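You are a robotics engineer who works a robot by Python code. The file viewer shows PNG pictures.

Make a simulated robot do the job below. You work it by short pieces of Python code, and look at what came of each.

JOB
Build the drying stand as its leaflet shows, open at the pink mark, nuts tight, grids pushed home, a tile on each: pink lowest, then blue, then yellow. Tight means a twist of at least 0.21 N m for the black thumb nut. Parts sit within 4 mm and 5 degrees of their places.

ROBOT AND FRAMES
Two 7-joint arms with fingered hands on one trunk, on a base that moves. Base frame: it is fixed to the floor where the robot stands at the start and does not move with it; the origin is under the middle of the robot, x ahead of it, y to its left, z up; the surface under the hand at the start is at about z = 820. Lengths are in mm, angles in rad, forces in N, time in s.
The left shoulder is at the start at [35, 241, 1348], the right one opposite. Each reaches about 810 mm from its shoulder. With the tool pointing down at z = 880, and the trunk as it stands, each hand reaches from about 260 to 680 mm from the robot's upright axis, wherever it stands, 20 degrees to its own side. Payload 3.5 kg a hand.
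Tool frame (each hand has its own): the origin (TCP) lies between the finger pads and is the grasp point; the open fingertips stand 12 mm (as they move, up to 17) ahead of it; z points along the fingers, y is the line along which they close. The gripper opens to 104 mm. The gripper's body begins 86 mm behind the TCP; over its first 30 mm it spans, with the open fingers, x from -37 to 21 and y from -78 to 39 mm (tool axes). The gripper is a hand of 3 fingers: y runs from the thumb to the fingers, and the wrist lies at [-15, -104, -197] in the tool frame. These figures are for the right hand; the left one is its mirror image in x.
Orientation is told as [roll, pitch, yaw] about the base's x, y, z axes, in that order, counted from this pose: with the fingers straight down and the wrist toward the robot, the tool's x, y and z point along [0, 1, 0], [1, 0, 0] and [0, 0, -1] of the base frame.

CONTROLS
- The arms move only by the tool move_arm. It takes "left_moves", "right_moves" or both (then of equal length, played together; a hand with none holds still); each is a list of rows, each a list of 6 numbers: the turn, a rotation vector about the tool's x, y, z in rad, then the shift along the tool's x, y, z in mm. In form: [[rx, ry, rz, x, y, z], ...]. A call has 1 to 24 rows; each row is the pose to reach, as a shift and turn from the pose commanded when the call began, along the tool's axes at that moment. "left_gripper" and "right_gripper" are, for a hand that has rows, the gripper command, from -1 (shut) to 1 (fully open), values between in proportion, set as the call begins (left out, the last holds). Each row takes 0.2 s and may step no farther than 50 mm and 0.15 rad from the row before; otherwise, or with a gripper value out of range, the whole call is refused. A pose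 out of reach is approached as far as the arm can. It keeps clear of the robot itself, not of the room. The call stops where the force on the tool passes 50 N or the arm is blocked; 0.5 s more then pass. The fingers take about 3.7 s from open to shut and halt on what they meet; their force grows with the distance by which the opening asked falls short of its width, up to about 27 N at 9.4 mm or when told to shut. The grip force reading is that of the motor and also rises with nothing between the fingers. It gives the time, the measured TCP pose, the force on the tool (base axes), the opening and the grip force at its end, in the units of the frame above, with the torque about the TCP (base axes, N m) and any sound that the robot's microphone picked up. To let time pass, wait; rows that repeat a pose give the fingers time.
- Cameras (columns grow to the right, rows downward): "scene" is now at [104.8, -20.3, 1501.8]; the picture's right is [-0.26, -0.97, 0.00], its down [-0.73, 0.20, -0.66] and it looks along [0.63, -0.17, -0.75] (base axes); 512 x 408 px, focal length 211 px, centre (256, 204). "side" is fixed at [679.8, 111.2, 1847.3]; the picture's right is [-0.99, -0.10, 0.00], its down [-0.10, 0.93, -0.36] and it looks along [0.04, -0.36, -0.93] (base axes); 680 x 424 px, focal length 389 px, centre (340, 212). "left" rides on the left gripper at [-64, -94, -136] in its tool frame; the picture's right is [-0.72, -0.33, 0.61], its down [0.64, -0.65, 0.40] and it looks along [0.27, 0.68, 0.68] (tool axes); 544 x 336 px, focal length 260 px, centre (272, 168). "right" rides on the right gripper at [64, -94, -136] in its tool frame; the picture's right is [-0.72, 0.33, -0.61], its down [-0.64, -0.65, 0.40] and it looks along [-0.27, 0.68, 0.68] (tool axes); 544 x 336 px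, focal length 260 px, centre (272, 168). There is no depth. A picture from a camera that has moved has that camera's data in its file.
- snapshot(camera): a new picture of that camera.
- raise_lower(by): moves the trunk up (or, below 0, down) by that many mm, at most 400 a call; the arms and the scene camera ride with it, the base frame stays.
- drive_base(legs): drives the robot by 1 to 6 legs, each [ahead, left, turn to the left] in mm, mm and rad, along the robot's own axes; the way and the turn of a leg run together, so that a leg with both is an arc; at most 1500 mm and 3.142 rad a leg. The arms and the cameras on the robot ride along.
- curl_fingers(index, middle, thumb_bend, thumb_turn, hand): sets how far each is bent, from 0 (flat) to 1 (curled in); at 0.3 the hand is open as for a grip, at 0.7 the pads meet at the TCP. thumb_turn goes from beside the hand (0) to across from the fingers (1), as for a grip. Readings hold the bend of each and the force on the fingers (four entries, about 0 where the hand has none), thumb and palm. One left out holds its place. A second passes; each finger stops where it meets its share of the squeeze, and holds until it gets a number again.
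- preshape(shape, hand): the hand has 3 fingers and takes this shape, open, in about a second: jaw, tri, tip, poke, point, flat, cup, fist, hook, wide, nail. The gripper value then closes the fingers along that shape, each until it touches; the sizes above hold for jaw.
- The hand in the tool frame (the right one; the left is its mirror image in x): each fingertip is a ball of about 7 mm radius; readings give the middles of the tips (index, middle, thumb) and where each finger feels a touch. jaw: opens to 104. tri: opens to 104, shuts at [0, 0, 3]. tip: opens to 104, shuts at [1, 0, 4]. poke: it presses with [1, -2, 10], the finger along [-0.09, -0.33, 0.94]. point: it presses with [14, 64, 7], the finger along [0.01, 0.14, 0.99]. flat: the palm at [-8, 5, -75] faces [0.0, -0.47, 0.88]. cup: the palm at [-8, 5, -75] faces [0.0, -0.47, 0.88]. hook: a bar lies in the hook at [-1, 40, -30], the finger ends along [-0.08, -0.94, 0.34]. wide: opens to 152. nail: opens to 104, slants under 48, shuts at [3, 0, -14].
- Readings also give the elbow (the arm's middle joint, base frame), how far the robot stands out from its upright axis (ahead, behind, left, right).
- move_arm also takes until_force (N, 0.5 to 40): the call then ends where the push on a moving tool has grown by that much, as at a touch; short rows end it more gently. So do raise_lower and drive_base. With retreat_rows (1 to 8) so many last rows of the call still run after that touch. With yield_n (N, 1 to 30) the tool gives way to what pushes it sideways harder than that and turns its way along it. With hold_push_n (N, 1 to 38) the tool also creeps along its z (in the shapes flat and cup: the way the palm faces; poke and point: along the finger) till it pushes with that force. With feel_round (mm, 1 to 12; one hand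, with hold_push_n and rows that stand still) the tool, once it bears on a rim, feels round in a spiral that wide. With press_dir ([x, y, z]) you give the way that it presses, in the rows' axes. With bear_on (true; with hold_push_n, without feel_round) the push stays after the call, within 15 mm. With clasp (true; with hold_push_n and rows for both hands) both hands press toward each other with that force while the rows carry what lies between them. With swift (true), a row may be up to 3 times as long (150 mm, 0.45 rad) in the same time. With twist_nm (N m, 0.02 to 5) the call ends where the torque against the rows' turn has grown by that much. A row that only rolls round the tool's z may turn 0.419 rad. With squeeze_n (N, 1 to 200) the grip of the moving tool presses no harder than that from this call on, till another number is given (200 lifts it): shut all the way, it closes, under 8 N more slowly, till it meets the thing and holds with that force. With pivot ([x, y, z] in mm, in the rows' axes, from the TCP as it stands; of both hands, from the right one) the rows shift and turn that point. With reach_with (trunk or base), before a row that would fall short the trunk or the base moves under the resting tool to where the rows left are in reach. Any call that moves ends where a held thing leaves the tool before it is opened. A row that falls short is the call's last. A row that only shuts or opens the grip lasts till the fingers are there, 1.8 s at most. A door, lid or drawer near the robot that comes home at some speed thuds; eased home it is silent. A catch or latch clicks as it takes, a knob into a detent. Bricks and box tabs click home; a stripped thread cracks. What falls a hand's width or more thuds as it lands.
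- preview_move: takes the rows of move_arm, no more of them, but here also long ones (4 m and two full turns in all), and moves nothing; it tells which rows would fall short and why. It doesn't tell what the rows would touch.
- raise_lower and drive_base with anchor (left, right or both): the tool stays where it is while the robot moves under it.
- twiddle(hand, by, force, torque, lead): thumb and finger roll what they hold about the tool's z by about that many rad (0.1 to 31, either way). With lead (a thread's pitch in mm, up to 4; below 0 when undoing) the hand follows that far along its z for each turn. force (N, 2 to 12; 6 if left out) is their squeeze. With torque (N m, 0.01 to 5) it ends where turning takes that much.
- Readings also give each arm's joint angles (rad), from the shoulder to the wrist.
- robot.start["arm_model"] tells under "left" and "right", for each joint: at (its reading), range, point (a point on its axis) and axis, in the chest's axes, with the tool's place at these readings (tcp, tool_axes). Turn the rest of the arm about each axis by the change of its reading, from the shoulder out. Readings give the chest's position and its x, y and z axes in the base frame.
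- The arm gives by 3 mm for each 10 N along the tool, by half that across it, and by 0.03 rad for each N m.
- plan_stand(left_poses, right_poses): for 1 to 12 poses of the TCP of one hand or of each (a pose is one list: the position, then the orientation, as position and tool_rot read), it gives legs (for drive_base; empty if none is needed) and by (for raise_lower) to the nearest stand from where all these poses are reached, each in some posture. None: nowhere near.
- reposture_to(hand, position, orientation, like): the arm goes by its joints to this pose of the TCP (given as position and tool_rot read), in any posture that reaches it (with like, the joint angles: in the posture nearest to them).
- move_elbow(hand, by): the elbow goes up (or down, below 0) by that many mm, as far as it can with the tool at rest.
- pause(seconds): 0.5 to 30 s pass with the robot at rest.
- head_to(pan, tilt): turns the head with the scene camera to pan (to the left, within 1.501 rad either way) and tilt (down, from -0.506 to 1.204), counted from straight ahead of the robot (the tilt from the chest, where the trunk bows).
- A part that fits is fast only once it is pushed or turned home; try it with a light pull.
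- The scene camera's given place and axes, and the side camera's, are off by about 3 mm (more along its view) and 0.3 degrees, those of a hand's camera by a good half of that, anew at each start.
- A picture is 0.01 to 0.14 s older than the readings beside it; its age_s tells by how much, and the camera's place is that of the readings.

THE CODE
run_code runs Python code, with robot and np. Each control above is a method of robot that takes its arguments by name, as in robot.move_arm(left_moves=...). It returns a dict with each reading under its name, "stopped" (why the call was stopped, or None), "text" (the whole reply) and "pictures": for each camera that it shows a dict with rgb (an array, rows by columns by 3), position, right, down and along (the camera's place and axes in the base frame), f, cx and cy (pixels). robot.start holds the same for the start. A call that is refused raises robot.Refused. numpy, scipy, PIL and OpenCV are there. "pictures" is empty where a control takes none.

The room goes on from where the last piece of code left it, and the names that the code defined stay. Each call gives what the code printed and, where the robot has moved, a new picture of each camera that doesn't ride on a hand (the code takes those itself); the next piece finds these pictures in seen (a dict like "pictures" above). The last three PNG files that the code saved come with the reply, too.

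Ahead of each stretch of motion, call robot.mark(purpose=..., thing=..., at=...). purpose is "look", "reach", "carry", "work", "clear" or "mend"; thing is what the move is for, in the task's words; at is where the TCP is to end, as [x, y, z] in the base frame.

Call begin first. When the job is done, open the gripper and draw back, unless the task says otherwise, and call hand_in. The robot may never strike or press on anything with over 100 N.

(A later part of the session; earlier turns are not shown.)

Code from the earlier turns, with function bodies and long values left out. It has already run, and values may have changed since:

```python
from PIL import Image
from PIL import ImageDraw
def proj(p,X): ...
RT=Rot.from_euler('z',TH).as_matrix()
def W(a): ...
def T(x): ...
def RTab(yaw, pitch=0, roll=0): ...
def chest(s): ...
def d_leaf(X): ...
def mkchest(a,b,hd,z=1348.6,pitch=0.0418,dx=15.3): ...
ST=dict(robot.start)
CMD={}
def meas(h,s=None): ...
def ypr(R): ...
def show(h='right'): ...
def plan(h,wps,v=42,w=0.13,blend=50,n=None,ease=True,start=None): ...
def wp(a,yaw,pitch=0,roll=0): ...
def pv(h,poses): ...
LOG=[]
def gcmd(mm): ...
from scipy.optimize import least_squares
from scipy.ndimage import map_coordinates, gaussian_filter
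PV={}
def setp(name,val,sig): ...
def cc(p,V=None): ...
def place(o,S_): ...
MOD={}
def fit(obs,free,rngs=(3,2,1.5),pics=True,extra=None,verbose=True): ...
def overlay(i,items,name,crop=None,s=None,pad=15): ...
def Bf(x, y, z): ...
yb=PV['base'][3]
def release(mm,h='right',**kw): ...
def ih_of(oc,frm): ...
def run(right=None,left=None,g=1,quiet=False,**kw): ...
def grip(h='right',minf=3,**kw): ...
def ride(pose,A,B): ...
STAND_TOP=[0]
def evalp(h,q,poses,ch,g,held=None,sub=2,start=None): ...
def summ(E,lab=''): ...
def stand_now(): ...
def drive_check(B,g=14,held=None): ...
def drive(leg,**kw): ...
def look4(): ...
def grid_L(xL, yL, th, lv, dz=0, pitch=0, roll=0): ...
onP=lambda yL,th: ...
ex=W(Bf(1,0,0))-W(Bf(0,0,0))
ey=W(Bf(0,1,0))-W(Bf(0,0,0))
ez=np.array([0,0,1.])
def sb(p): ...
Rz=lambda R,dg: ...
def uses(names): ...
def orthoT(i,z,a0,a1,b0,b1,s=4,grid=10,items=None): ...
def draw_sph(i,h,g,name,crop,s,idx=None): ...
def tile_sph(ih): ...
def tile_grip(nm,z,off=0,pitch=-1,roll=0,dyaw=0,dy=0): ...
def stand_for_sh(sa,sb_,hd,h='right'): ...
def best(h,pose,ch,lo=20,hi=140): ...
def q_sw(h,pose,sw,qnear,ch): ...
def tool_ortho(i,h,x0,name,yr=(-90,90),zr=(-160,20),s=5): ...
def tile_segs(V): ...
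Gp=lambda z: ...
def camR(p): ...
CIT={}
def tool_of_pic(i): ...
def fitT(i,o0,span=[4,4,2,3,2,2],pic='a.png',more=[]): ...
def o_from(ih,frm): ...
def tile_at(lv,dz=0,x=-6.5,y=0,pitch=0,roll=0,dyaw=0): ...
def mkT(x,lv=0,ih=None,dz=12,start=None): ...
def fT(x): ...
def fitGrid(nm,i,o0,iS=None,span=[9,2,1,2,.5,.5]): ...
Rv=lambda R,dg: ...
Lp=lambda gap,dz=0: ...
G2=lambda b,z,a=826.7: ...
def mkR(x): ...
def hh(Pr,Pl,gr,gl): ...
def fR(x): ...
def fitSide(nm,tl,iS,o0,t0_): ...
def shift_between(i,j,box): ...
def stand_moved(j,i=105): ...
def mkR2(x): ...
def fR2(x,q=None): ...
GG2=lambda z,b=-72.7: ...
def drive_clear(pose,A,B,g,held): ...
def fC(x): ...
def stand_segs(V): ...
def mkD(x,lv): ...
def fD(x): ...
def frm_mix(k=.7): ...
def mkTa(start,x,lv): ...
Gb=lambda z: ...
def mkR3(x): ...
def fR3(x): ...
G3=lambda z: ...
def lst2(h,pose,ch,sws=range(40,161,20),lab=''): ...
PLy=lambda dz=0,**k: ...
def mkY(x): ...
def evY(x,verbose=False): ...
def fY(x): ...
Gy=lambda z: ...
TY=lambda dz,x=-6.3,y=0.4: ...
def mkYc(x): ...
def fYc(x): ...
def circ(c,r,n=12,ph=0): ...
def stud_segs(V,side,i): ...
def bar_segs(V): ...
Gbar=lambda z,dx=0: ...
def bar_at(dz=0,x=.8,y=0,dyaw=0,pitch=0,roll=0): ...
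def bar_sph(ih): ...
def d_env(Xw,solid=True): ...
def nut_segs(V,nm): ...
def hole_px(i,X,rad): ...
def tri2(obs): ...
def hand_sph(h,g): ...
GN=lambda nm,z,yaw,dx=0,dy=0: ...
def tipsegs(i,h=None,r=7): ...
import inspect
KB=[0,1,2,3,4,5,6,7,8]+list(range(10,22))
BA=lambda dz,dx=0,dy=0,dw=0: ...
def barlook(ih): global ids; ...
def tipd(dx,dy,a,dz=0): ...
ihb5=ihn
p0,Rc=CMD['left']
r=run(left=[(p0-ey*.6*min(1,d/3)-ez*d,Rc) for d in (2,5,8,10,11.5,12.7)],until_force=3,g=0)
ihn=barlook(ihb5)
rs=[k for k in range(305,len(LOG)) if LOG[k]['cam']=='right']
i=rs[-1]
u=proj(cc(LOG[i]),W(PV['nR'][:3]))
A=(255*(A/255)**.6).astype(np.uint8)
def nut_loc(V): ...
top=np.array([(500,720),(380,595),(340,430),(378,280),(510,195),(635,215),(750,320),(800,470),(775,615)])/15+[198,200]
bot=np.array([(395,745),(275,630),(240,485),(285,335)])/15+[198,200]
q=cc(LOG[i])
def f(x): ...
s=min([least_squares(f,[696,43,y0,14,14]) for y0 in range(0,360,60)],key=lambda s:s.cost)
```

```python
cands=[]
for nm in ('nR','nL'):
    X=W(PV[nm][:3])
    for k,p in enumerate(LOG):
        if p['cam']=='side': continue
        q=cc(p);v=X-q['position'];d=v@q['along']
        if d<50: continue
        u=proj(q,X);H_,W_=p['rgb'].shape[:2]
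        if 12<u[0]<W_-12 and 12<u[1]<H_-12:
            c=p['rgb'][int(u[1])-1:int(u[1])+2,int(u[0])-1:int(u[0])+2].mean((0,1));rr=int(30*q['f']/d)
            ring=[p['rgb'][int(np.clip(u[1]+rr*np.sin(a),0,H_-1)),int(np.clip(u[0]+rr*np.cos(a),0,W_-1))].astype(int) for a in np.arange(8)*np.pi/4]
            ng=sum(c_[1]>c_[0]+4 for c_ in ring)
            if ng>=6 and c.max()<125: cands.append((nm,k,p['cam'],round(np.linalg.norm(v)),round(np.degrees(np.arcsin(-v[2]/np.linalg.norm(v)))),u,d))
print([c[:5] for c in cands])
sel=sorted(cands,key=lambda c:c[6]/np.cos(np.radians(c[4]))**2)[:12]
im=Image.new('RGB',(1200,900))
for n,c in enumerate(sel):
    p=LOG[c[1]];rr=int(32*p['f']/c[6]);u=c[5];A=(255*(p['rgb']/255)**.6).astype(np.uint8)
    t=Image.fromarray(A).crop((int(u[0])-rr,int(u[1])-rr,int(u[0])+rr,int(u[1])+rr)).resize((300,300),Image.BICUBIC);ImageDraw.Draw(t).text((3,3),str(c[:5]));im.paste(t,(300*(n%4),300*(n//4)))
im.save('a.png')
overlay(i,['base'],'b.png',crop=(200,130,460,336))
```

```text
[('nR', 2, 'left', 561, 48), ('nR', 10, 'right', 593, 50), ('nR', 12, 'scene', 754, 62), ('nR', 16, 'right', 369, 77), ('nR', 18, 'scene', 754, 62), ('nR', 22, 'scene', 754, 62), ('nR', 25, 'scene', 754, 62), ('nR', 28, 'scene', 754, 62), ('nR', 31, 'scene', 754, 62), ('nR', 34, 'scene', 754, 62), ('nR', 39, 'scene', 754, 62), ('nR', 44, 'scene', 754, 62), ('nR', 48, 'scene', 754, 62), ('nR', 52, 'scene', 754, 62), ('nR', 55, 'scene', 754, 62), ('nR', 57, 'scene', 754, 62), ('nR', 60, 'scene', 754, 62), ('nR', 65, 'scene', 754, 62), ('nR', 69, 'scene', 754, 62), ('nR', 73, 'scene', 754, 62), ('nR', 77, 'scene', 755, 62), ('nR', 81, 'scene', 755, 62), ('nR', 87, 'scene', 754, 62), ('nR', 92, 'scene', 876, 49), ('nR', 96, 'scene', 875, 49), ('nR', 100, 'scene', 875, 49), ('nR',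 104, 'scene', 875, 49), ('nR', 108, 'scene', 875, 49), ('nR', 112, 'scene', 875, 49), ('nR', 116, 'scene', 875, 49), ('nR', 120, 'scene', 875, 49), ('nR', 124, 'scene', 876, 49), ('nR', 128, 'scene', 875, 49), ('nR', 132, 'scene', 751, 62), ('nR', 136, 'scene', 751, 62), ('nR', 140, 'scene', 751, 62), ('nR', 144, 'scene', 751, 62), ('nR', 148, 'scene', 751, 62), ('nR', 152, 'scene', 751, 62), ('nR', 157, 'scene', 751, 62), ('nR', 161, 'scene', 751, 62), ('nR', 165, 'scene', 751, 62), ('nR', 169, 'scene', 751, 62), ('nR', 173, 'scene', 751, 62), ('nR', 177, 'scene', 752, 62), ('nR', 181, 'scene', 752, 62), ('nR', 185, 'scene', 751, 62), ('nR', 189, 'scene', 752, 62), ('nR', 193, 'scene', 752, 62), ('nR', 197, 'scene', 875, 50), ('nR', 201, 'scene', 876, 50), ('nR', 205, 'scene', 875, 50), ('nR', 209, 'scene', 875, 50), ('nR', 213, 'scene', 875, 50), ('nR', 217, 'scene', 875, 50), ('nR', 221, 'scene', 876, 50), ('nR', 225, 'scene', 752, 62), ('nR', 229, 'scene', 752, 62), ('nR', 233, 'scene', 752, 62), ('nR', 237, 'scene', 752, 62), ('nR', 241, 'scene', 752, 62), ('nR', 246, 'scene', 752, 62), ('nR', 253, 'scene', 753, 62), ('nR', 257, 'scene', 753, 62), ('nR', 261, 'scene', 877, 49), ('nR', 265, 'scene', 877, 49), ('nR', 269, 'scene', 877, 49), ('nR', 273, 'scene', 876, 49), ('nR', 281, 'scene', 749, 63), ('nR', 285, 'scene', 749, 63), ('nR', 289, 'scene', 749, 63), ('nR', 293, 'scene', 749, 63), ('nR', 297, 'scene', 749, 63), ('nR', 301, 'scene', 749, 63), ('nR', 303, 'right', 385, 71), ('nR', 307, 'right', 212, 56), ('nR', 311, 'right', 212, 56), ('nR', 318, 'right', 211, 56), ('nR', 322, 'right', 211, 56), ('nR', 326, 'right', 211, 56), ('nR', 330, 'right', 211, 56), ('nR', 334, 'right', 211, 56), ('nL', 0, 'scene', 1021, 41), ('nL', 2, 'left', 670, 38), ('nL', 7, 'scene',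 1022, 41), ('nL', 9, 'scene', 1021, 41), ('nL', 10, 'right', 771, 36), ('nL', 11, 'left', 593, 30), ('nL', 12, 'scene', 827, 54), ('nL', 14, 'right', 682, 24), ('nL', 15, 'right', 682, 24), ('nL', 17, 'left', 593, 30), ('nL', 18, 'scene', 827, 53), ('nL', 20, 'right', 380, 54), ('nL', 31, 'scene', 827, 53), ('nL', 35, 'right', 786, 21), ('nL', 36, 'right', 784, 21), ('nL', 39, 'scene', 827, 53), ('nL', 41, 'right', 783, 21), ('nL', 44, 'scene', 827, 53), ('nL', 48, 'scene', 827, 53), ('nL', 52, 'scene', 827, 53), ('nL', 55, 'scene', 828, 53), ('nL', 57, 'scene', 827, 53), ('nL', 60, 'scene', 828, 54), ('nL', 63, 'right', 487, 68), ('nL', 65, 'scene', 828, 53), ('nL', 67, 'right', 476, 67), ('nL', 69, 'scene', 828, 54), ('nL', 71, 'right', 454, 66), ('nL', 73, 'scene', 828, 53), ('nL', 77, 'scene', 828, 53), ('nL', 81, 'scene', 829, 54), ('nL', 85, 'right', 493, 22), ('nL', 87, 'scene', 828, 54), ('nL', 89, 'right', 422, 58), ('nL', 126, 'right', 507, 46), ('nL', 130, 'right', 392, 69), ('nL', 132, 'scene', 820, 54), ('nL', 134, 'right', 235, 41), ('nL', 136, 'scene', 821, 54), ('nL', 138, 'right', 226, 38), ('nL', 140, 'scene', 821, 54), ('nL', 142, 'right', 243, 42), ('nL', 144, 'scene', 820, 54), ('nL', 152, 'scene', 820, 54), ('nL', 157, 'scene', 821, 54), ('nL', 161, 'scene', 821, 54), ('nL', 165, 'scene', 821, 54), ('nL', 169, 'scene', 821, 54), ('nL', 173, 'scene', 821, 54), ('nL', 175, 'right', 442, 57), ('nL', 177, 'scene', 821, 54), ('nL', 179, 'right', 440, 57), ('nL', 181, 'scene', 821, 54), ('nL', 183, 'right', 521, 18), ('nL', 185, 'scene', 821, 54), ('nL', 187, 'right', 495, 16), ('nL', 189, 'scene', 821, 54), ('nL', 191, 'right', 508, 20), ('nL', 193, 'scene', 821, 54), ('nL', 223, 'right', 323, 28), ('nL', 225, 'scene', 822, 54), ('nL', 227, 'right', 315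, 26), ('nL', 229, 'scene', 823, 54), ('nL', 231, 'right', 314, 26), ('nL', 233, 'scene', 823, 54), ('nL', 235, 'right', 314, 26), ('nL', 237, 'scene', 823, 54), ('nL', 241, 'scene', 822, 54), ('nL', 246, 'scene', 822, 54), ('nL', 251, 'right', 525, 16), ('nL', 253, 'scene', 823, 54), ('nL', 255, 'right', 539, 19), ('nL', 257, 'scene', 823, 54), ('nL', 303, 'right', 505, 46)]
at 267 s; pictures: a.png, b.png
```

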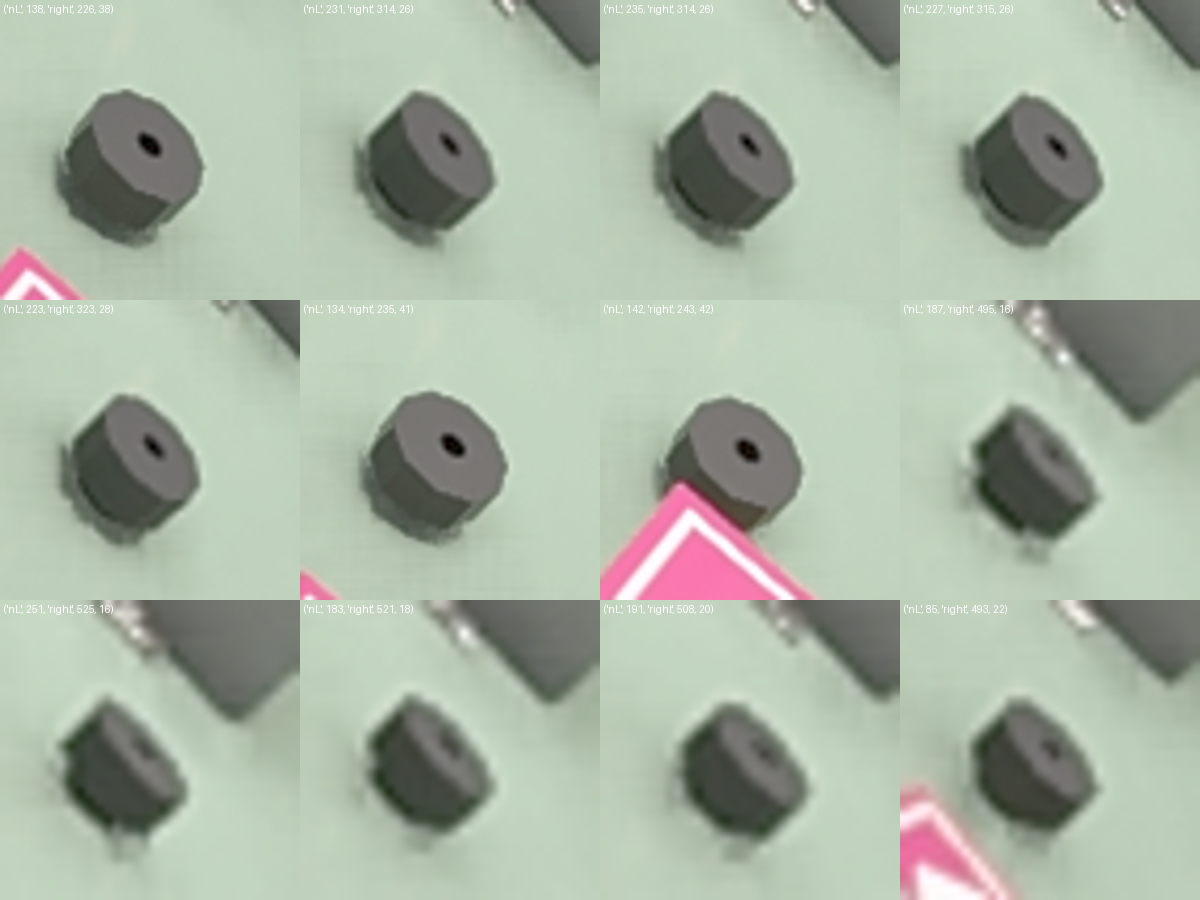

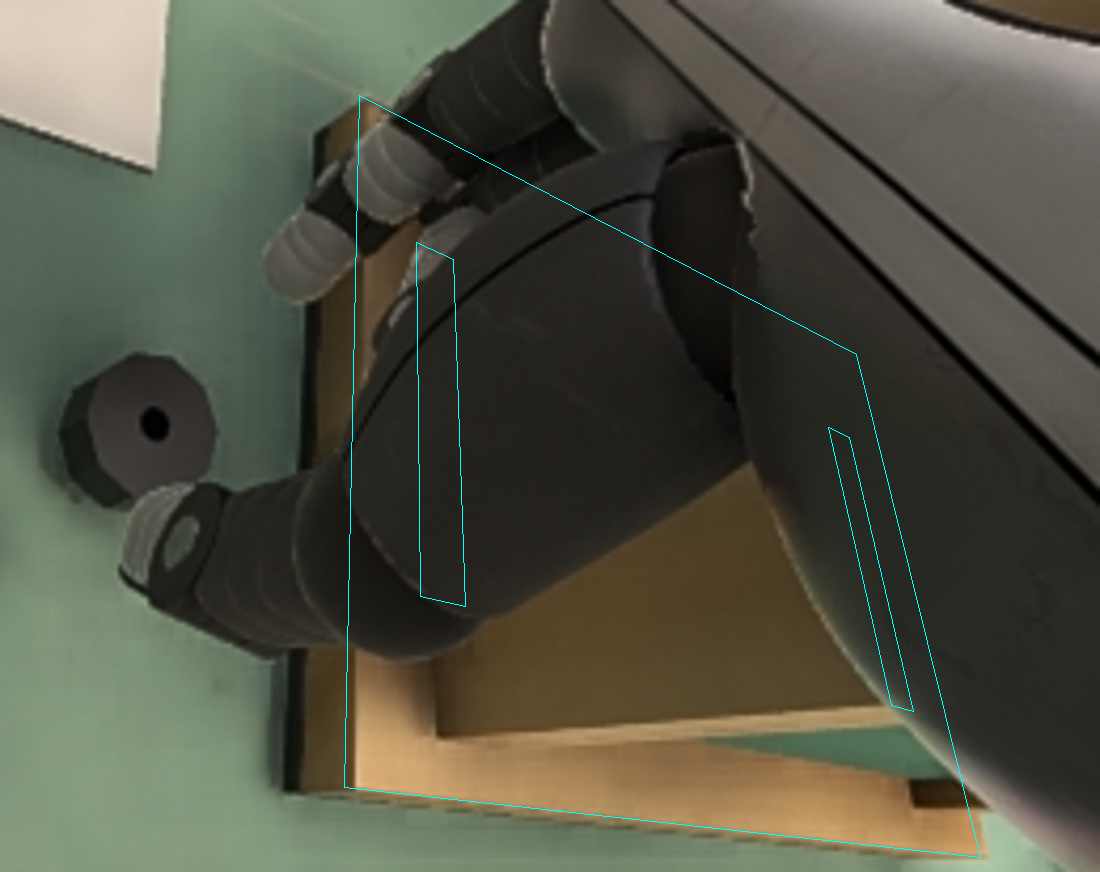

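```python
q=cc(LOG[i]);q['position']=q['position']+(meas('right')[0]+CMD['right'][0])/2-tool_of_pic(i)[0]
def f(x):
    a=np.radians(x[2]-np.arange(9)*36+18);C=np.c_[x[0]+x[3]*np.cos(a),x[1]+x[3]*np.sin(a),835+0*a];D=C[:4]-[0,0,x[4]]
    return np.r_[(proj(q,C@RT.T)-top).ravel(),(proj(q,D@RT.T)-bot).ravel()]
s=least_squares(f,s.x);print(s.x);nR_new=s.x.copy()
# nut L height by triangulating the bore
ob=[(k,hole_px(k,W(PV['nL'][:3]),rd)) for k,rd in ((138,6),(134,6),(142,6),(231,4),(227,4),(223,4),(130,4),(20,4))];XL=tri2(ob);print(XL)
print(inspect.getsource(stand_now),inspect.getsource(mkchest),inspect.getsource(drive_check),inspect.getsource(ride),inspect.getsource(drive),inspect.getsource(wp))
print(stand_now())
```

```text
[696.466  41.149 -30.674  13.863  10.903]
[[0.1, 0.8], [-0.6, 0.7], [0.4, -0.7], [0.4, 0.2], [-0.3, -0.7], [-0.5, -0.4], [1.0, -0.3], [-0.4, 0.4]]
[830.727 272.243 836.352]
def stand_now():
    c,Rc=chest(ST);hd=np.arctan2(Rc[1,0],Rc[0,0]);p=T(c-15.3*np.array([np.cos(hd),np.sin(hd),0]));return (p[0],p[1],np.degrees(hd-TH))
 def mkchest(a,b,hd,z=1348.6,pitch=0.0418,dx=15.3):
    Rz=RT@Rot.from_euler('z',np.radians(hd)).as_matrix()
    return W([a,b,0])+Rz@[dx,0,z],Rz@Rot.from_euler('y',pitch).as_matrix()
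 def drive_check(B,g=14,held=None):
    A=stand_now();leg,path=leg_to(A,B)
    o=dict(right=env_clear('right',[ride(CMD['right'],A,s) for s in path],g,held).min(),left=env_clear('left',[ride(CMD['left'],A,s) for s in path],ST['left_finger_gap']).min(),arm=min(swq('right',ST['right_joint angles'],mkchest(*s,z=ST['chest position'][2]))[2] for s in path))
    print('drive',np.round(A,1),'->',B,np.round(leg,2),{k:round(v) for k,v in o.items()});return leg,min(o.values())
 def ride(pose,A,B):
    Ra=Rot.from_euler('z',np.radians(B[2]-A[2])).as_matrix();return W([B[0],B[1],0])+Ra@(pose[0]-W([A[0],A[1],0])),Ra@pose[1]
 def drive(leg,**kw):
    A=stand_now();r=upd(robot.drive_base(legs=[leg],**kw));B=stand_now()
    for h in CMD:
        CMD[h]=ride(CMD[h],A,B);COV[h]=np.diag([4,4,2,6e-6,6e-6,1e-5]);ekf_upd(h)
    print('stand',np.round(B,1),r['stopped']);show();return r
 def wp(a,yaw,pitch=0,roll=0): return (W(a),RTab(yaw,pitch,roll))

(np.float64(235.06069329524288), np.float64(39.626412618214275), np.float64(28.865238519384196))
at 267 s; pictures: none, as the robot has not moved
```

```python
setp('nutd',[14,12,3.2],[.4,1,.4]);setp('NR',[696.9,40.7,836,-30.7,0,0],[1,1,.5,3,.1,.1]);PV['nR']=np.array([696.9,40.7,836.]);PV['nL']=np.array([831.3,272.8,836.])
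STAND_TOP[0]=1
SCn=stand_now();SD=(290,130,38)
def rel(x,y,z,yaw,S=None,pitch=0):
    S=S or stand_now();c,s_=np.cos(np.radians(S[2])),np.sin(np.radians(S[2]));return wp([S[0]+c*x-s_*y,S[1]+s_*x+c*y,z],S[2]+yaw,pitch)
def campx(h,pose,X):
    R=pose[1]@CIT[h][1];v=R.T@(X-pose[0]-pose[1]@CIT[h][0]);return np.round([272+260*v[0]/v[2],168+260*v[1]/v[2],np.linalg.norm(v)])
ch=chest(ST);qL=np.array(ST['left_joint angles']);qR=np.array(ST['right_joint angles'])
stR=W(PV['sRf'][:3])+20*ez;stL=W(PV['sLf'][:3])+20*ez
pL,RL=CMD['left']
for cand in [(331,150,1000,-60),(330,130,960,-70),(330,130,940,-72),(330,170,950,-75)]:
    PK=rel(*cand);PL=plan('left',[(pL+ez*45,RL),(pL+ez*45-ex*170+ey*40,RTab(-25)),PK],v=42)
    E=evalp('left',qL,PL,ch,100);summ(E,str(cand));print(np.round(E['env']),campx('left',PK,stR),campx('left',rel(*cand,S=SD),stL),campx('left',rel(*cand,S=SD),W(Bf(-62,0,70))));pv('left',PL)
for yw in (149.5,155):
    PR=[GN('nR',z,yw) for z in (855,845,834)];E=evalp('right',qR,PR,ch,41);summ(E);print(np.round(E['env']))
```

```text
(331, 150, 1000, -60) n=10 sw 40..66 dmax 472 leaf 172 env 6 margin 0.24 q6max -1.07 sing2 0.63 maxdq 0.17 [ 0.42  0.94 -0.79  2.27  0.95 -1.07 -0.04]
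[  7.   8.   9.  20.  21.  22.  22.  22.  26.  39.  53.  59.  59.  64.  69.  77.  88. 100. 105. 109.] [229.   6. 419.] [229.  16. 391.] [343.  26. 421.]
10 rows: every row is in reach
(330, 130, 960, -70) n=10 sw 40..65 dmax 472 leaf 172 env 6 margin 0.33 q6max -1.01 sing2 0.71 maxdq 0.17 [ 0.45  0.86 -0.9   2.13  1.01 -1.01 -0.28]
[  7.   8.   9.  20.  21.  22.  22.  22.  27.  41.  53.  58.  57.  60.  64.  72.  80.  91.  96. 100.] [175.  22. 403.] [175.  30. 374.] [297.  32. 397.]
10 rows: every row is in reach
(330, 130, 940, -72) n=10 sw 40..65 dmax 471 leaf 173 env 6 margin 0.35 q6max -0.97 sing2 0.72 maxdq 0.18 [ 0.44  0.85 -0.93  2.06  1.03 -0.97 -0.36]
[ 7.  8. 10. 20. 21. 22. 22. 22. 31. 45. 56. 57. 57. 59. 63. 69. 80. 91. 95. 99.] [156.  16. 402.] [156.  23. 372.] [282.  25. 390.]
10 rows: every row is in reach
(330, 170, 950, -75) n=11 sw 40..71 dmax 472 leaf 172 env 6 margin 0.33 q6max -0.95 sing2 0.61 maxdq 0.20 [ 0.43  0.96 -0.87  2.06  1.2  -0.95 -0.53]
[  7.   8.   9.  20.  21.  22.  22.  22.  27.  40.  52.  58.  56.  60.  62.  69.  79.  89. 102. 115. 119. 124.] [160.  18. 441.] [160.  24. 411.] [274.  24. 433.]
11 rows: every row is in reach
 n=3 sw 101..102 dmax 543 leaf 53 env 15 margin 0.70 q6max -1.12 sing2 0.95 maxdq 0.06 [ 1.05  0.56 -1.73  0.93  2.16 -1.12 -2.05]
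[22. 20. 20. 20. 20. 15.]
 n=3 sw 101..102 dmax 549 leaf 52 env 16 margin 0.71 q6max -1.18 sing2 0.99 maxdq 0.06 [ 1.06  0.52 -1.73  0.88  2.15 -1.18 -2.12]
[23. 23. 23. 23. 21. 16.]
at 267 s; pictures: scene, side
```

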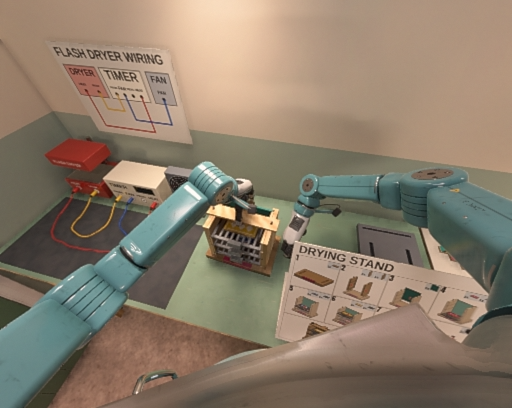

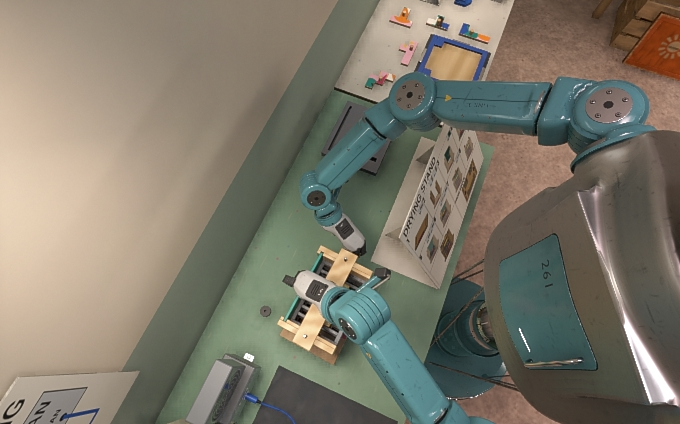

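```python
PK=max([rel(330,115,975,-68,pitch=pt) for pt in (-10,10)],key=lambda P:campx('left',P,stR)[1]);print(ypr(PK[1]),campx('left',PK,stR))
PL=plan('left',[(pL+ez*48,RL),(pL+ez*45-ex*170+ey*40,RTab(-25)),PK],v=40)
E=evalp('left',qL,PL,ch,100);summ(E);assert E['mg'].min()>.15 and E['env'].min()>5
robot.mark(purpose='clear',thing='top bar',at=[round(float(x)) for x in PK[0]])
r=release(100,'left');print(r['left_fingertips'])
PR=plan('right',[GN('nR',837,150)],n=len(PL))
robot.mark(purpose='reach',thing='black thumb nut',at=[round(float(x)) for x in GN('nR',834,150)[0]])
r=run(right=PR,left=PL)
ids=look4();i=ids[0]
overlay(i,[('NR',list(range(10))+list(range(20,25))),tipsegs(i)],'a.png',crop=(210,155,330,275))
Image.fromarray(LOG[ids[1]]['rgb']).crop((80,0,400,200)).resize((1280,800),Image.BICUBIC).save('b.png')
print(r['right_fingertips'],T(tool_of_pic(i)[0]))
```

```text
[-39.135 -10.      0.   ] [217.  57. 410.]
 n=10 sw 40..67 dmax 472 leaf 172 env 6 margin 0.30 q6max -0.80 sing2 0.66 maxdq 0.20 [ 0.37  0.91 -0.85  2.16  1.04 -0.8  -0.3 ]
left t=268.6 tab [ 709.9  202.  1013.1] ypr [-4.1 -0.7 -2.4] F [ 0.3 -0.1  0.1] M [-0.   -0.02  0.  ] gap 97.0 grip 0.1 ff [0.0, 0.1, 0.0, 0.0, 0.0, 0.0]
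   q [0.846, -0.003, -0.986, 1.414, 0.419, -1.253, 0.478] swivel 40 d 479 clear 162 chest z 1348.2 stopped None
[[-5.5, 55.7, 4.0], [10.2, 56.0, 3.9], [0.0, -56.6, 1.9]]
  off by [ 2.052 -0.033  1.57 ]
right t=271.0 tab [699.1  40.9 838.6] ypr [149.9  -0.4   0.1] F [ 0.7 -0.9 -0.8] M [ 0.02 -0.02 -0.02] gap 41.2 grip 0.2 ff [0.0, 0.1, 0.0, 0.1, 0.0, 0.0]
   q [1.054, 0.567, -1.71, 0.937, 2.149, -1.134, -2.042] swivel 101 d 544 clear 55 chest z 1348.2 stopped None
left t=271.0 tab [468.9 300.  973.4] ypr [-38.8 -10.1  -0. ] F [0.  0.5 0.1] M [-0.02 -0.05  0.04] gap 99.7 grip 0.0 ff [0.0, 0.0, 0.0, 0.1, 0.1, 0.1]
   q [0.354, 0.902, -0.841, 2.155, 1.042, -0.806, -0.311] swivel 66 d 326 clear 357 chest z 1348.2 stopped None
[[-0.2, 28.0, 4.7], [-8.8, -4.7, -46.7], [-0.4, -28.8, 3.1]] [697.191  38.894 838.222]
at 271 s; pictures: scene, side, a.png, b.png
```

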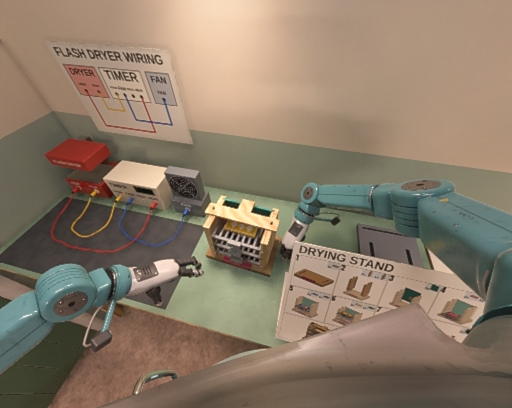

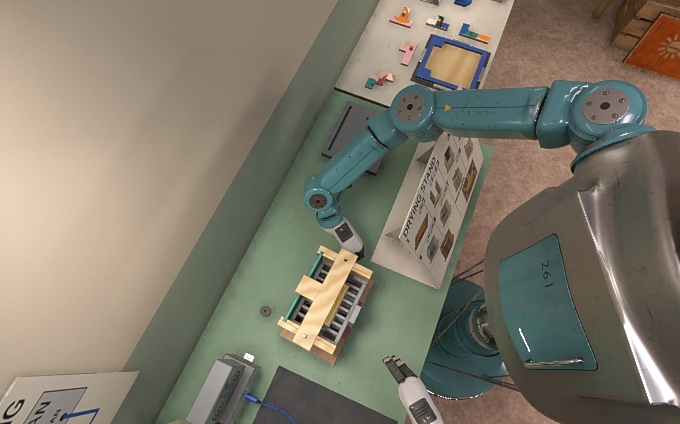

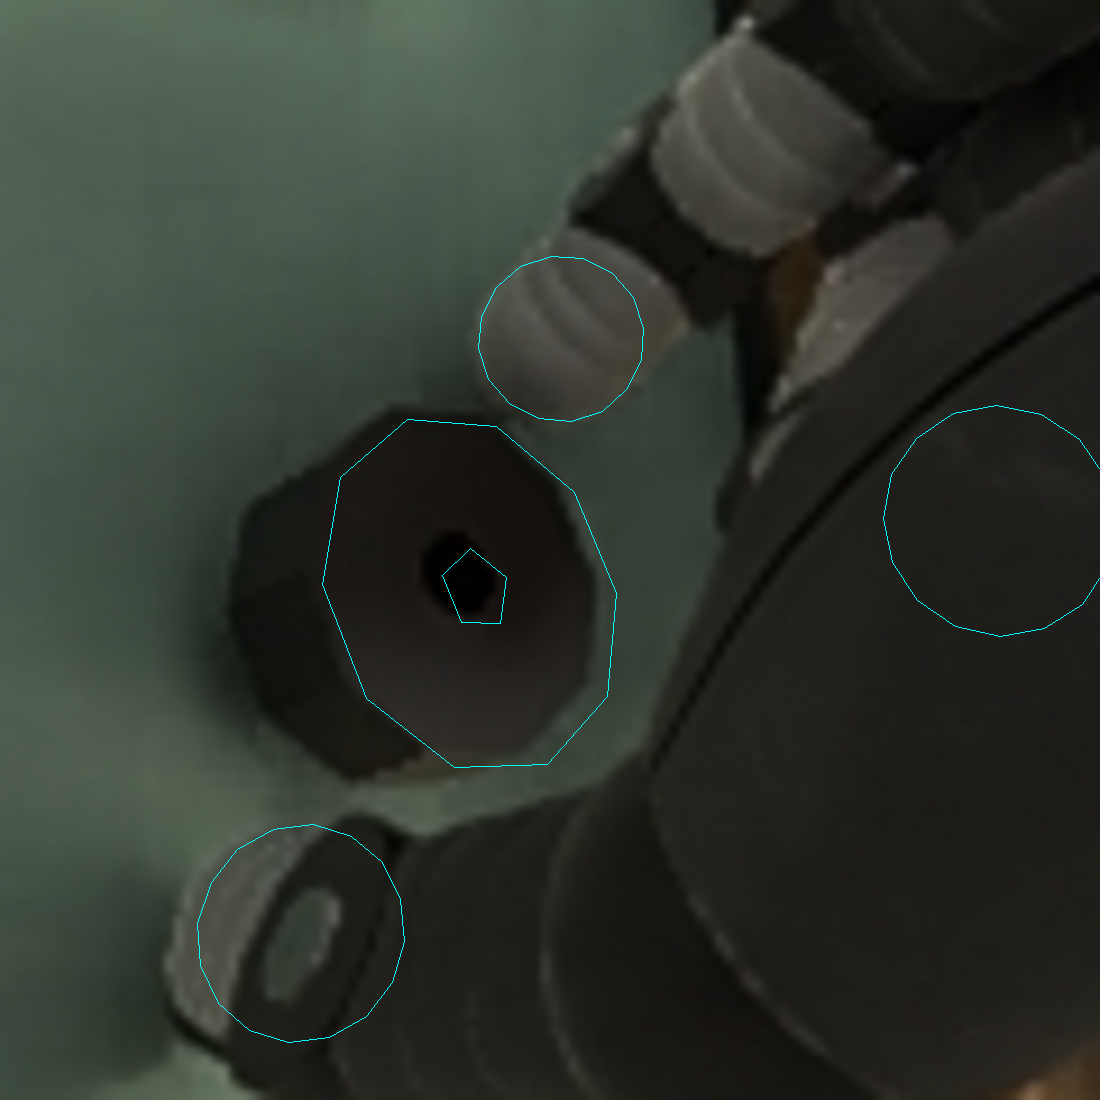

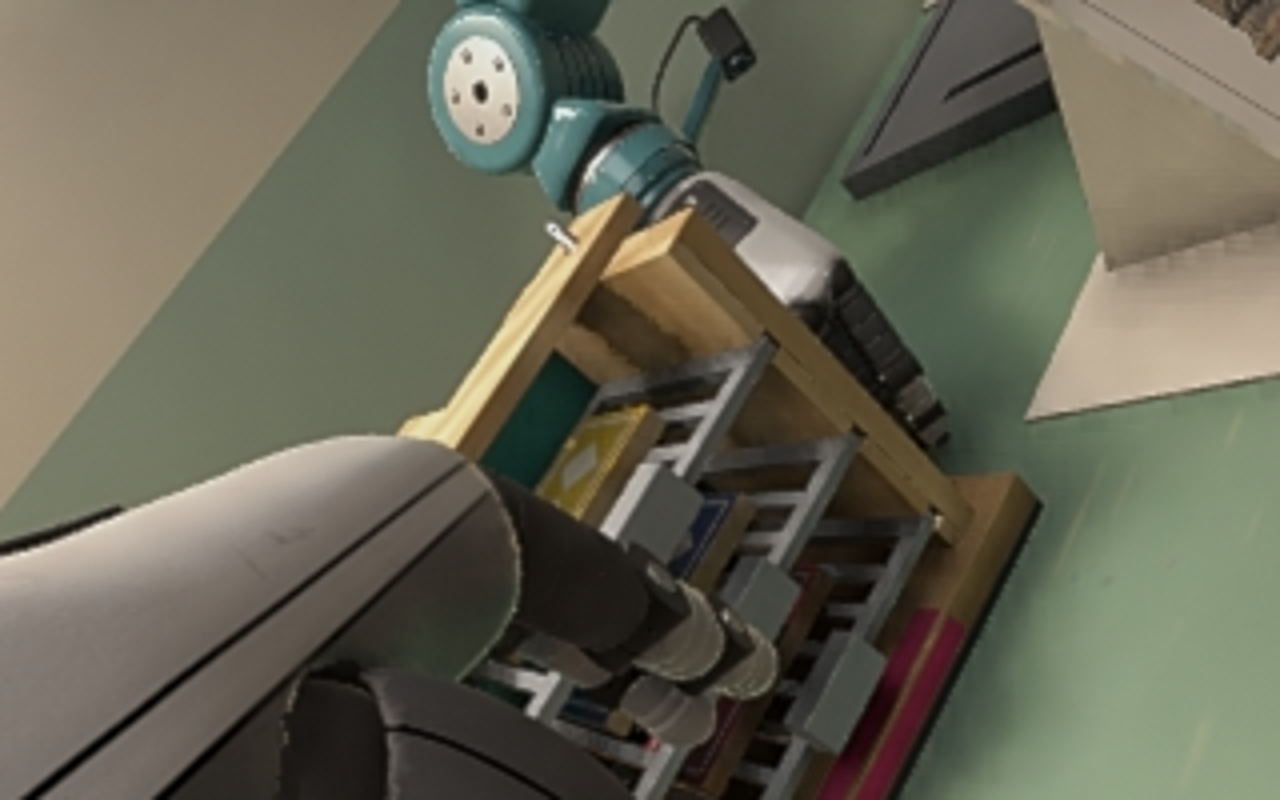

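```python
def nut_vis(i,nm):
    q=cc(LOG[i]);S_=MOD[nm](PV);c=S_[:10,0].mean(0);ks=list(range(10))
    for k in range(10):
        m=S_[k].mean(0)
        if (q['position']-m)@(m-c)/np.linalg.norm(m-c)/np.linalg.norm(q['position']-m)>.15: ks.append(10+k)
    return ks+list(range(20,25))
def gam(i,n=3):
    A=np.mean([LOG[i]['rgb'].astype(np.float32)]+[robot.snapshot(camera=LOG[i]['cam'])['pictures'][LOG[i]['cam']]['rgb'].astype(np.float32) for _ in range(n)],0) if n else LOG[i]['rgb'].astype(np.float32)
    G=255*(A/255)**.55;LOG[i].setdefault('raw',LOG[i]['rgb']);LOG[i]['rgb']=G.astype(np.uint8);LOG[i]['f32']=gaussian_filter(G*1.5,(.5,.5,0))
gam(i)
setp('NR',[696,39.8,836,-30.7,0,0],[2,2,.1,3,.1,.1]);fit([(i,'NR',nut_vis(i,'NR'))],['NR','nutd'],rngs=(2.5,1.5,1),pics=False)
print(ih_of(PV['NR'],tool_of_pic(i))[0]);print(T(CMD['right'][0]),T(meas('right')[0]))
overlay(i,[('NR',nut_vis(i,'NR')),tipsegs(i)],'a.png',crop=(210,155,330,275))
```

```text
NR [696.03, 38.98, 836.0, -31.61, 0.0, -0.01] +-[0.08, 0.11, 0.1, 1.22, 0.1, 0.1]
nutd [13.86, 11.09, 3.65] +-[0.07, 0.23, 0.12]
rms [(338, 'NR', 0.11)]
[0.505 1.029 2.232]
[697.692  40.932 837.414] [699.102  40.927 838.57 ]
at 271 s; pictures: a.png
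```

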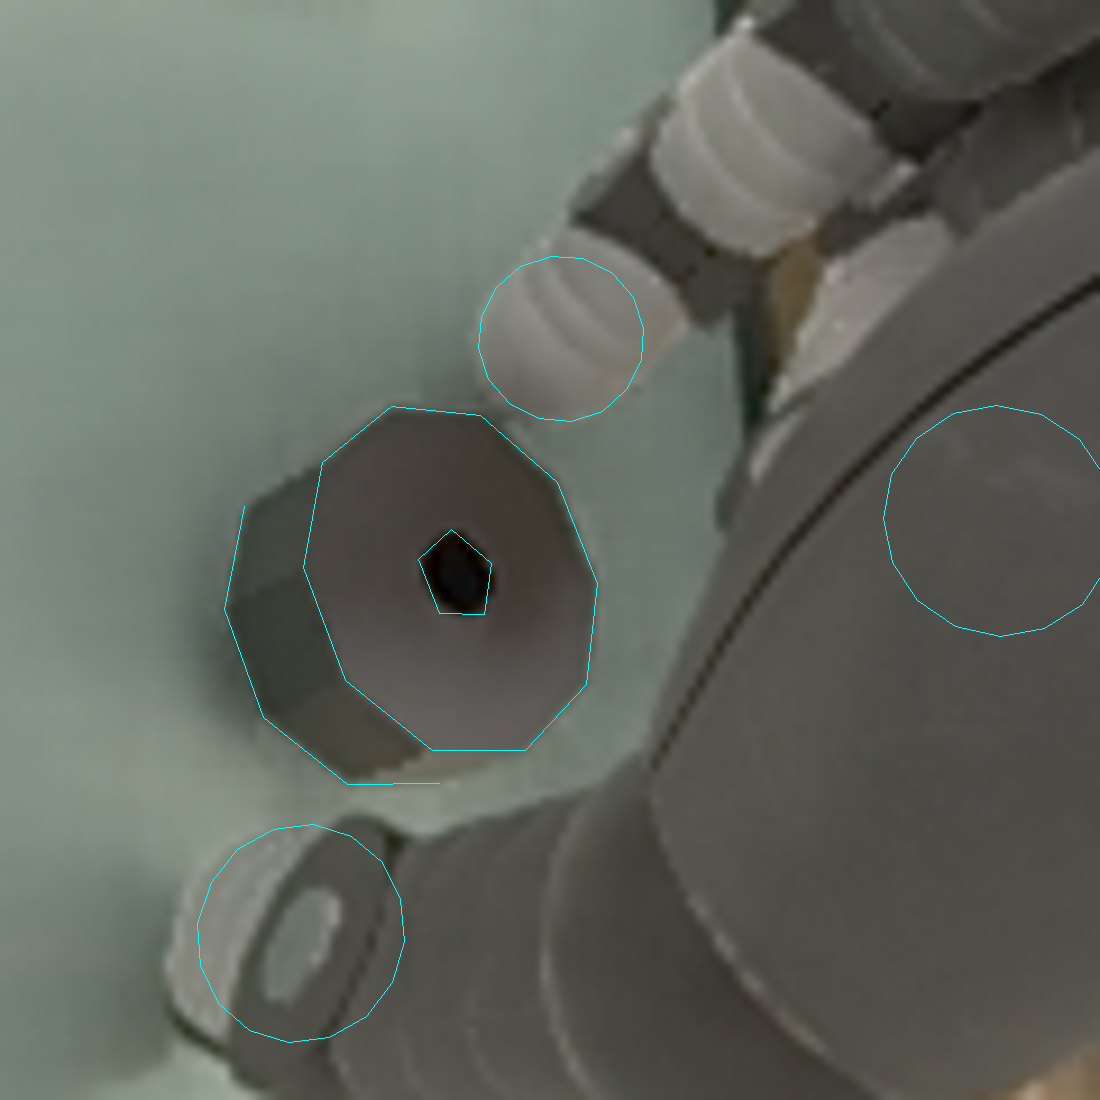

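```python
p0,Rc=CMD['right']
r=run(right=[(p0+Rc@[.2,.7,2.4],Rc),(p0+Rc@[.3,1.1,3.8],Rc)],right_gripper=gcmd(34),g=0)
r=grip('right',minf=3,squeeze_n=8)
def nutlook(z=None,ih=None,name='a.png',sg=[1.5,1,.7,8,3,3]):
    global ids
    ids=look4();i=ids[0];gam(i);frm=tool_of_pic(i)
    setp('NH',o_from(ih,frm),sg);fit([(i,'NH',nut_vis(i,'NH'))],['NH'],rngs=(3,2,1.5,1),pics=False,verbose=False)
    ihn=ih_of(PV['NH'],frm);print('nut',np.round(PV['NH'],1),'in tool',np.round(ihn[0],2),'axis',np.round(np.degrees(-ihn[1][:2,2]),1))
    overlay(i,[('NH',nut_vis(i,'NH')),tipsegs(i)],name,crop=(210,155,330,275));return ihn
ihN=(np.array([.2,-.3,-1.8]),ih_of(PV['NR'],tool_of_pic(i))[1])
ihN=nutlook(ih=ihN)
```

```text
off by [1.003 0.993 1.753]
right t=271.9 tab [697.6  42.2 835.4] ypr [149.9  -0.5   0. ] F [ 0.   0.  -0.5] M [0.   0.   0.02] gap 33.5 grip 0.0 ff [0.0, 0.0, 0.0, 0.1, 0.0, 0.0]
   q [1.047, 0.557, -1.707, 0.922, 2.149, -1.134, -2.049] swivel 101 d 545 clear 52 chest z 1348.2 stopped None
  off by [1.04  0.874 1.703]
right t=273.3 tab [697.6  42.1 835.3] ypr [149.9  -0.5   0. ] F [-0.2  0.7  0.5] M [-0.04 -0.02  0.02] gap 24.1 grip 7.7 ff [7.4, 0.0, 0.1, 0.0, 7.3, 0.1]
   q [1.047, 0.557, -1.707, 0.922, 2.149, -1.134, -2.049] swivel 101 d 545 clear 52 chest z 1348.2 stopped None
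   tips [[0.5, 18.7, 4.1], [-8.5, -4.0, -51.3], [-0.1, -19.4, 2.8]] touch [[0.8, 14.1, 3.5], None, [2.8, -14.0, 3.4]]
nut [695.8  39.8 837.2 -34.3  -0.4  -0.1] in tool [ 1.19 -0.51 -1.27] axis [ 0.  -0.9]
at 273 s; pictures: scene, side, a.png
```

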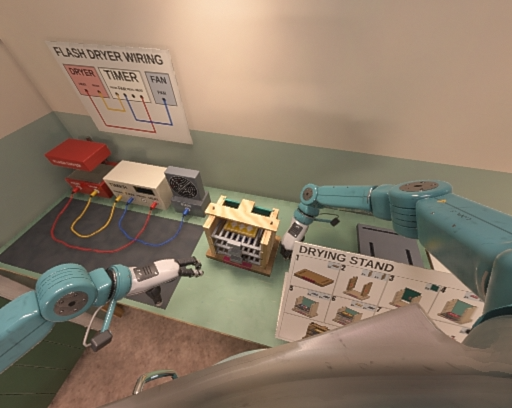

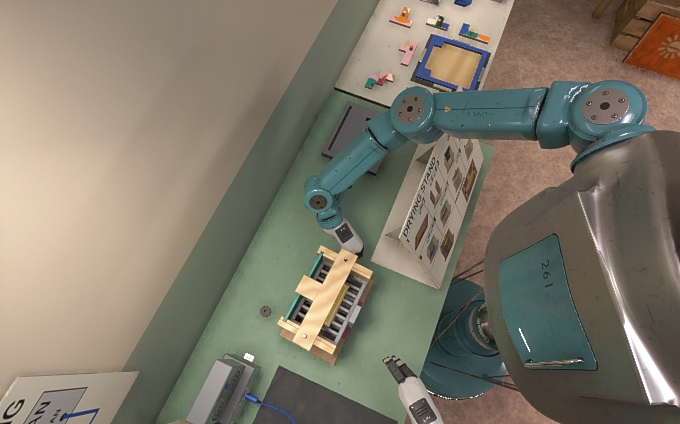

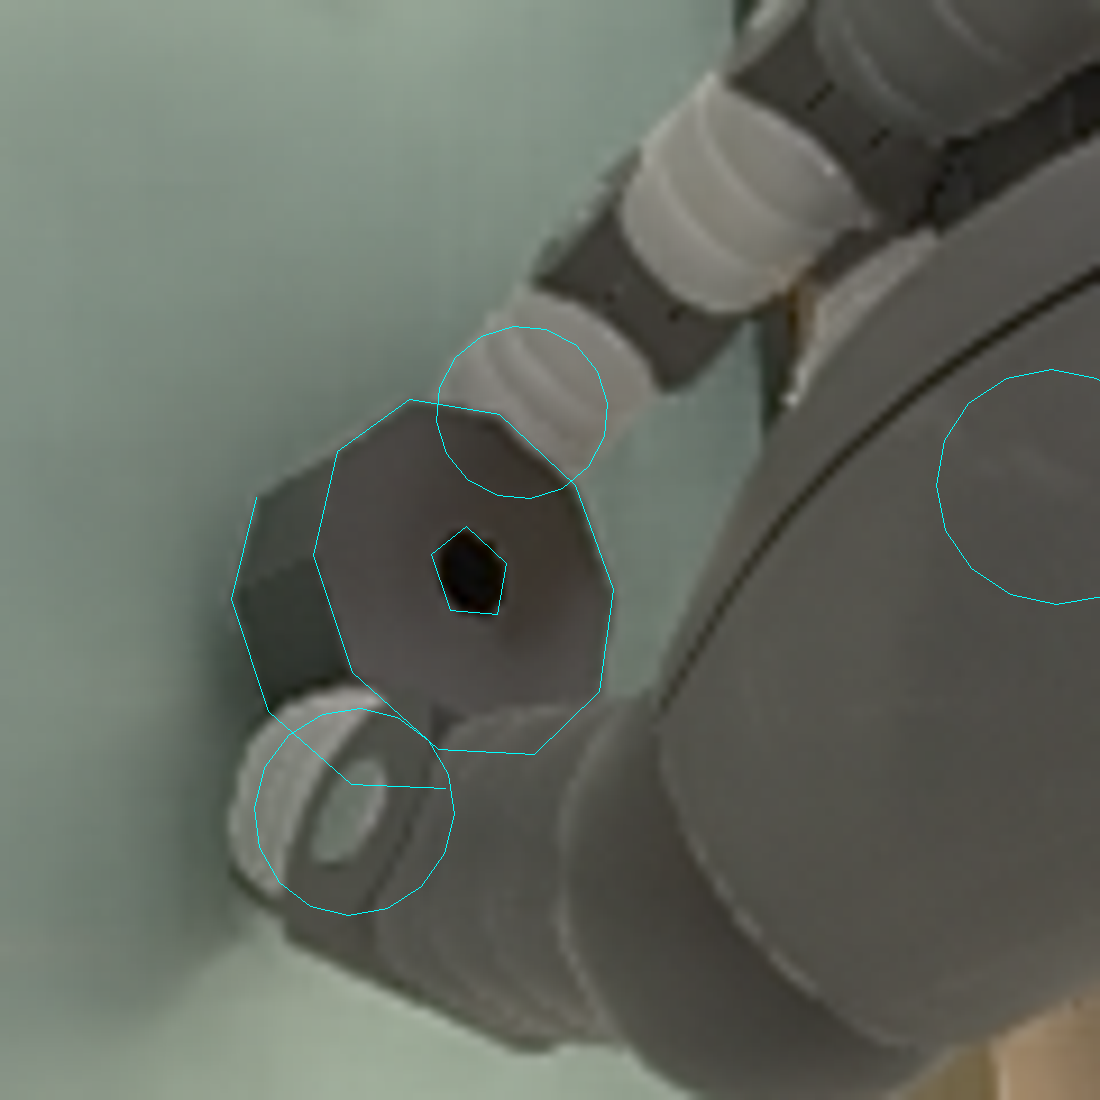

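```python
ch=chest(ST);qR=np.array(ST['right_joint angles'])
STUD={'R':W(Bf(.6,-89.8,180.4)),'L':W(Bf(.6,90.7,180.4))}
NB=np.array([1.1,-.4,14.5])
def NS(s,dz,yaw,dx=0,dy=0):
    R=RTab(yaw,-.2);return (STUD[s]+ez*dz+ex*dx+ey*dy-R@NB,R)
HN=np.array([[9*np.cos(a),9*np.sin(a),8,6] for a in np.arange(8)*np.pi/4])
p0,Rc=CMD['right']
for yw in (135,120,105,90,70):
    P=plan('right',[(p0+ez*40,Rc),wp([700,32,1055],(150+yw*2)/3),NS('R',24,yw),NS('R',7,yw)],v=36,blend=30)
    E=evalp('right',qR,P,ch,25,HN);summ(E,yw);print('   ',np.round(E['env']))
    E2=evalp('right',E['q'][-1],[NS('R',-12,yw)]+[NS('R',-12,yw-d) for d in (15,30,45,60)],ch,30,start=P[-1]);summ(E2,'   turn')
    print('    cam-leaf',[round(float((d_leaf(NS('R',-12,yw-d)[0]+hand_sph('right',30)[:,:3]@NS('R',-12,yw-d)[1].T)-hand_sph('right',30)[:,3]).min())) for d in (0,15,30,45,60)])
```

```text
135 n=10 sw 101..95 dmax 533 leaf 65 env 3 margin 0.73 q6max -1.06 sing2 0.64 maxdq 0.15 [ 1.46  0.77 -1.7   1.58  2.09 -1.06 -1.26]
    [20. 20. 20. 20. 15. 14.  8.  8.  9. 15. 17. 26. 34. 34. 24. 19. 17. 15. 10.  4.]
   turn n=5 sw 95..101 dmax 454 leaf 91 env -7 margin 0.48 q6max -0.54 sing2 0.64 maxdq 0.59 [ 1.53  0.93 -1.92  2.04  0.98 -0.64  0.58]
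    cam-leaf [90, 92, 76, 65, 62]
120 n=10 sw 101..96 dmax 533 leaf 65 env 3 margin 0.73 q6max -0.87 sing2 0.57 maxdq 0.16 [ 1.48  0.85 -1.74  1.71  1.98 -0.87 -0.96]
    [20. 20. 20. 20. 15. 13.  7.  6.  7. 13. 15. 24. 31. 32. 23. 19. 17. 15. 10.  4.]
   turn n=5 sw 97..97 dmax 429 leaf 80 env -7 margin 0.40 q6max -0.55 sing2 0.64 maxdq 0.58 [ 1.44  0.92 -1.82  2.11  0.72 -0.85  0.98]
    cam-leaf [92, 76, 65, 62, 60]
105 n=10 sw 101..98 dmax 533 leaf 65 env 3 margin 0.66 q6max -0.70 sing2 0.52 maxdq 0.25 [ 1.52  0.9  -1.81  1.84  1.77 -0.7  -0.56]
    [20. 20. 20. 20. 14. 13.  5.  4.  6. 12. 14. 25. 30. 30. 22. 19. 17. 16. 10.  4.]
   turn n=5 sw 99..93 dmax 403 leaf 74 env -7 margin 0.35 q6max -0.57 sing2 0.64 maxdq 0.57 [ 1.36  0.88 -1.75  2.16  0.59 -1.1   1.28]
    cam-leaf [76, 65, 62, 60, 57]
90 n=11 sw 101..100 dmax 533 leaf 65 env 2 margin 0.54 q6max -0.62 sing2 0.46 maxdq 0.35 [ 1.55  0.94 -1.86  1.96  1.42 -0.62 -0.03]
    [20. 20. 20. 19. 14. 12.  5.  3.  3. 11. 12. 18. 28. 34. 28. 26. 21. 19. 17. 16. 10.  4.]
   turn n=5 sw 101..89 dmax 377 leaf 72 env -7 margin 0.34 q6max -0.58 sing2 0.63 maxdq 0.56 [ 1.3   0.8  -1.68  2.17  0.54 -1.35  1.52]
    cam-leaf [65, 62, 60, 57, 56]
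70 n=14 sw 101..97 dmax 533 leaf 65 env 1 margin 0.41 q6max -0.65 sing2 0.41 maxdq 0.34 [ 1.49  0.95 -1.81  2.09  0.94 -0.76  0.67]
    [20. 20. 20. 19. 16. 12. 12.  5.  2.  1.  1.  7. 11. 12. 18. 24. 30. 34. 30. 28. 23. 21. 19. 20. 17. 15. 10.  4.]
   turn n=5 sw 97..85 dmax 347 leaf 72 env -7 margin 0.34 q6max -0.73 sing2 0.63 maxdq 0.37 [ 1.25  0.68 -1.63  2.13  0.55 -1.64  1.82]
    cam-leaf [62, 59, 56, 57, 59]
at 273 s; pictures: none, as the robot has not moved
```

```python
YR=125
P=[(p0+ez*6,Rc)]+plan('right',[(p0+ez*40,Rc),wp([702,22,960],149),wp([698,26,1056],140),NS('R',25,YR),NS('R',7,YR)],v=34,blend=30,start=(p0+ez*6,Rc))
E=evalp('right',qR,P,ch,25,HN);summ(E);print('   ',np.round(E['env']))
assert E['env'][:-3].min()>12 and E['cl'].min()>40
robot.mark(purpose='carry',thing='black thumb nut',at=[round(float(x)) for x in NS('R',-2,YR)[0]])
r=run(right=P);print(r['right_fingertips'],r.get('right_touch'))
ihN2=nutlook(ih=ihN)
setp('bf',[*T(W(Bf(.3,.4,168.4))),yb,0,0],[1.5,1.5,.4,.5,.1,.1]);MOD['bf']=lambda V:place(V['bf'],bar_segs(V))
overlay(ids[0],[('NH',nut_vis(ids[0],'NH')),('bf',KB),('sRf',[0,1,2,3]),stud_segs(PV,'R',ids[0])],'b.png',crop=(150,120,350,320))
overlay(ids[1],['NH',('bf',[0,7,8]),stud_segs(PV,'R',ids[1])[:10]],'c.png',crop=(170,10,270,100))
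```

```text
n=12 sw 101..96 dmax 540 leaf 56 env 3 margin 0.72 q6max -0.93 sing2 0.60 maxdq 0.15 [ 1.47  0.82 -1.72  1.67  2.02 -0.93 -1.07]
    [17. 20. 20. 20. 22. 23. 20. 21. 20. 21. 22. 25. 27. 28. 33. 43. 37. 31. 23. 20. 17. 15.  9.  4.]
right t=276.2 tab [ 682.3  114.2 1043.9] ypr [124.8  -0.2   0.2] F [ 0.5 -0.6  0.1] M [0.   0.   0.02] gap 24.4 grip 7.7 ff [7.1, 0.0, 0.0, 0.0, 7.1, 0.0]
   q [1.478, 0.815, -1.733, 1.663, 2.03, -0.927, -1.063] swivel 97 d 434 clear 160 chest z 1348.3 stopped None
[[-0.2, 18.8, 4.1], [-9.3, -2.3, -58.7], [0.4, -18.9, 2.4]] [[-1.1, 13.4, 3.9], None, [1.3, -14.4, 3.7]]
nut [ 681.4  113.6 1045.7  -59.5   -0.8   -0.1] in tool [ 0.81 -0.14 -1.02] axis [-0.  -0.8]
at 276 s; pictures: scene, side, a.png, b.png, c.png
```

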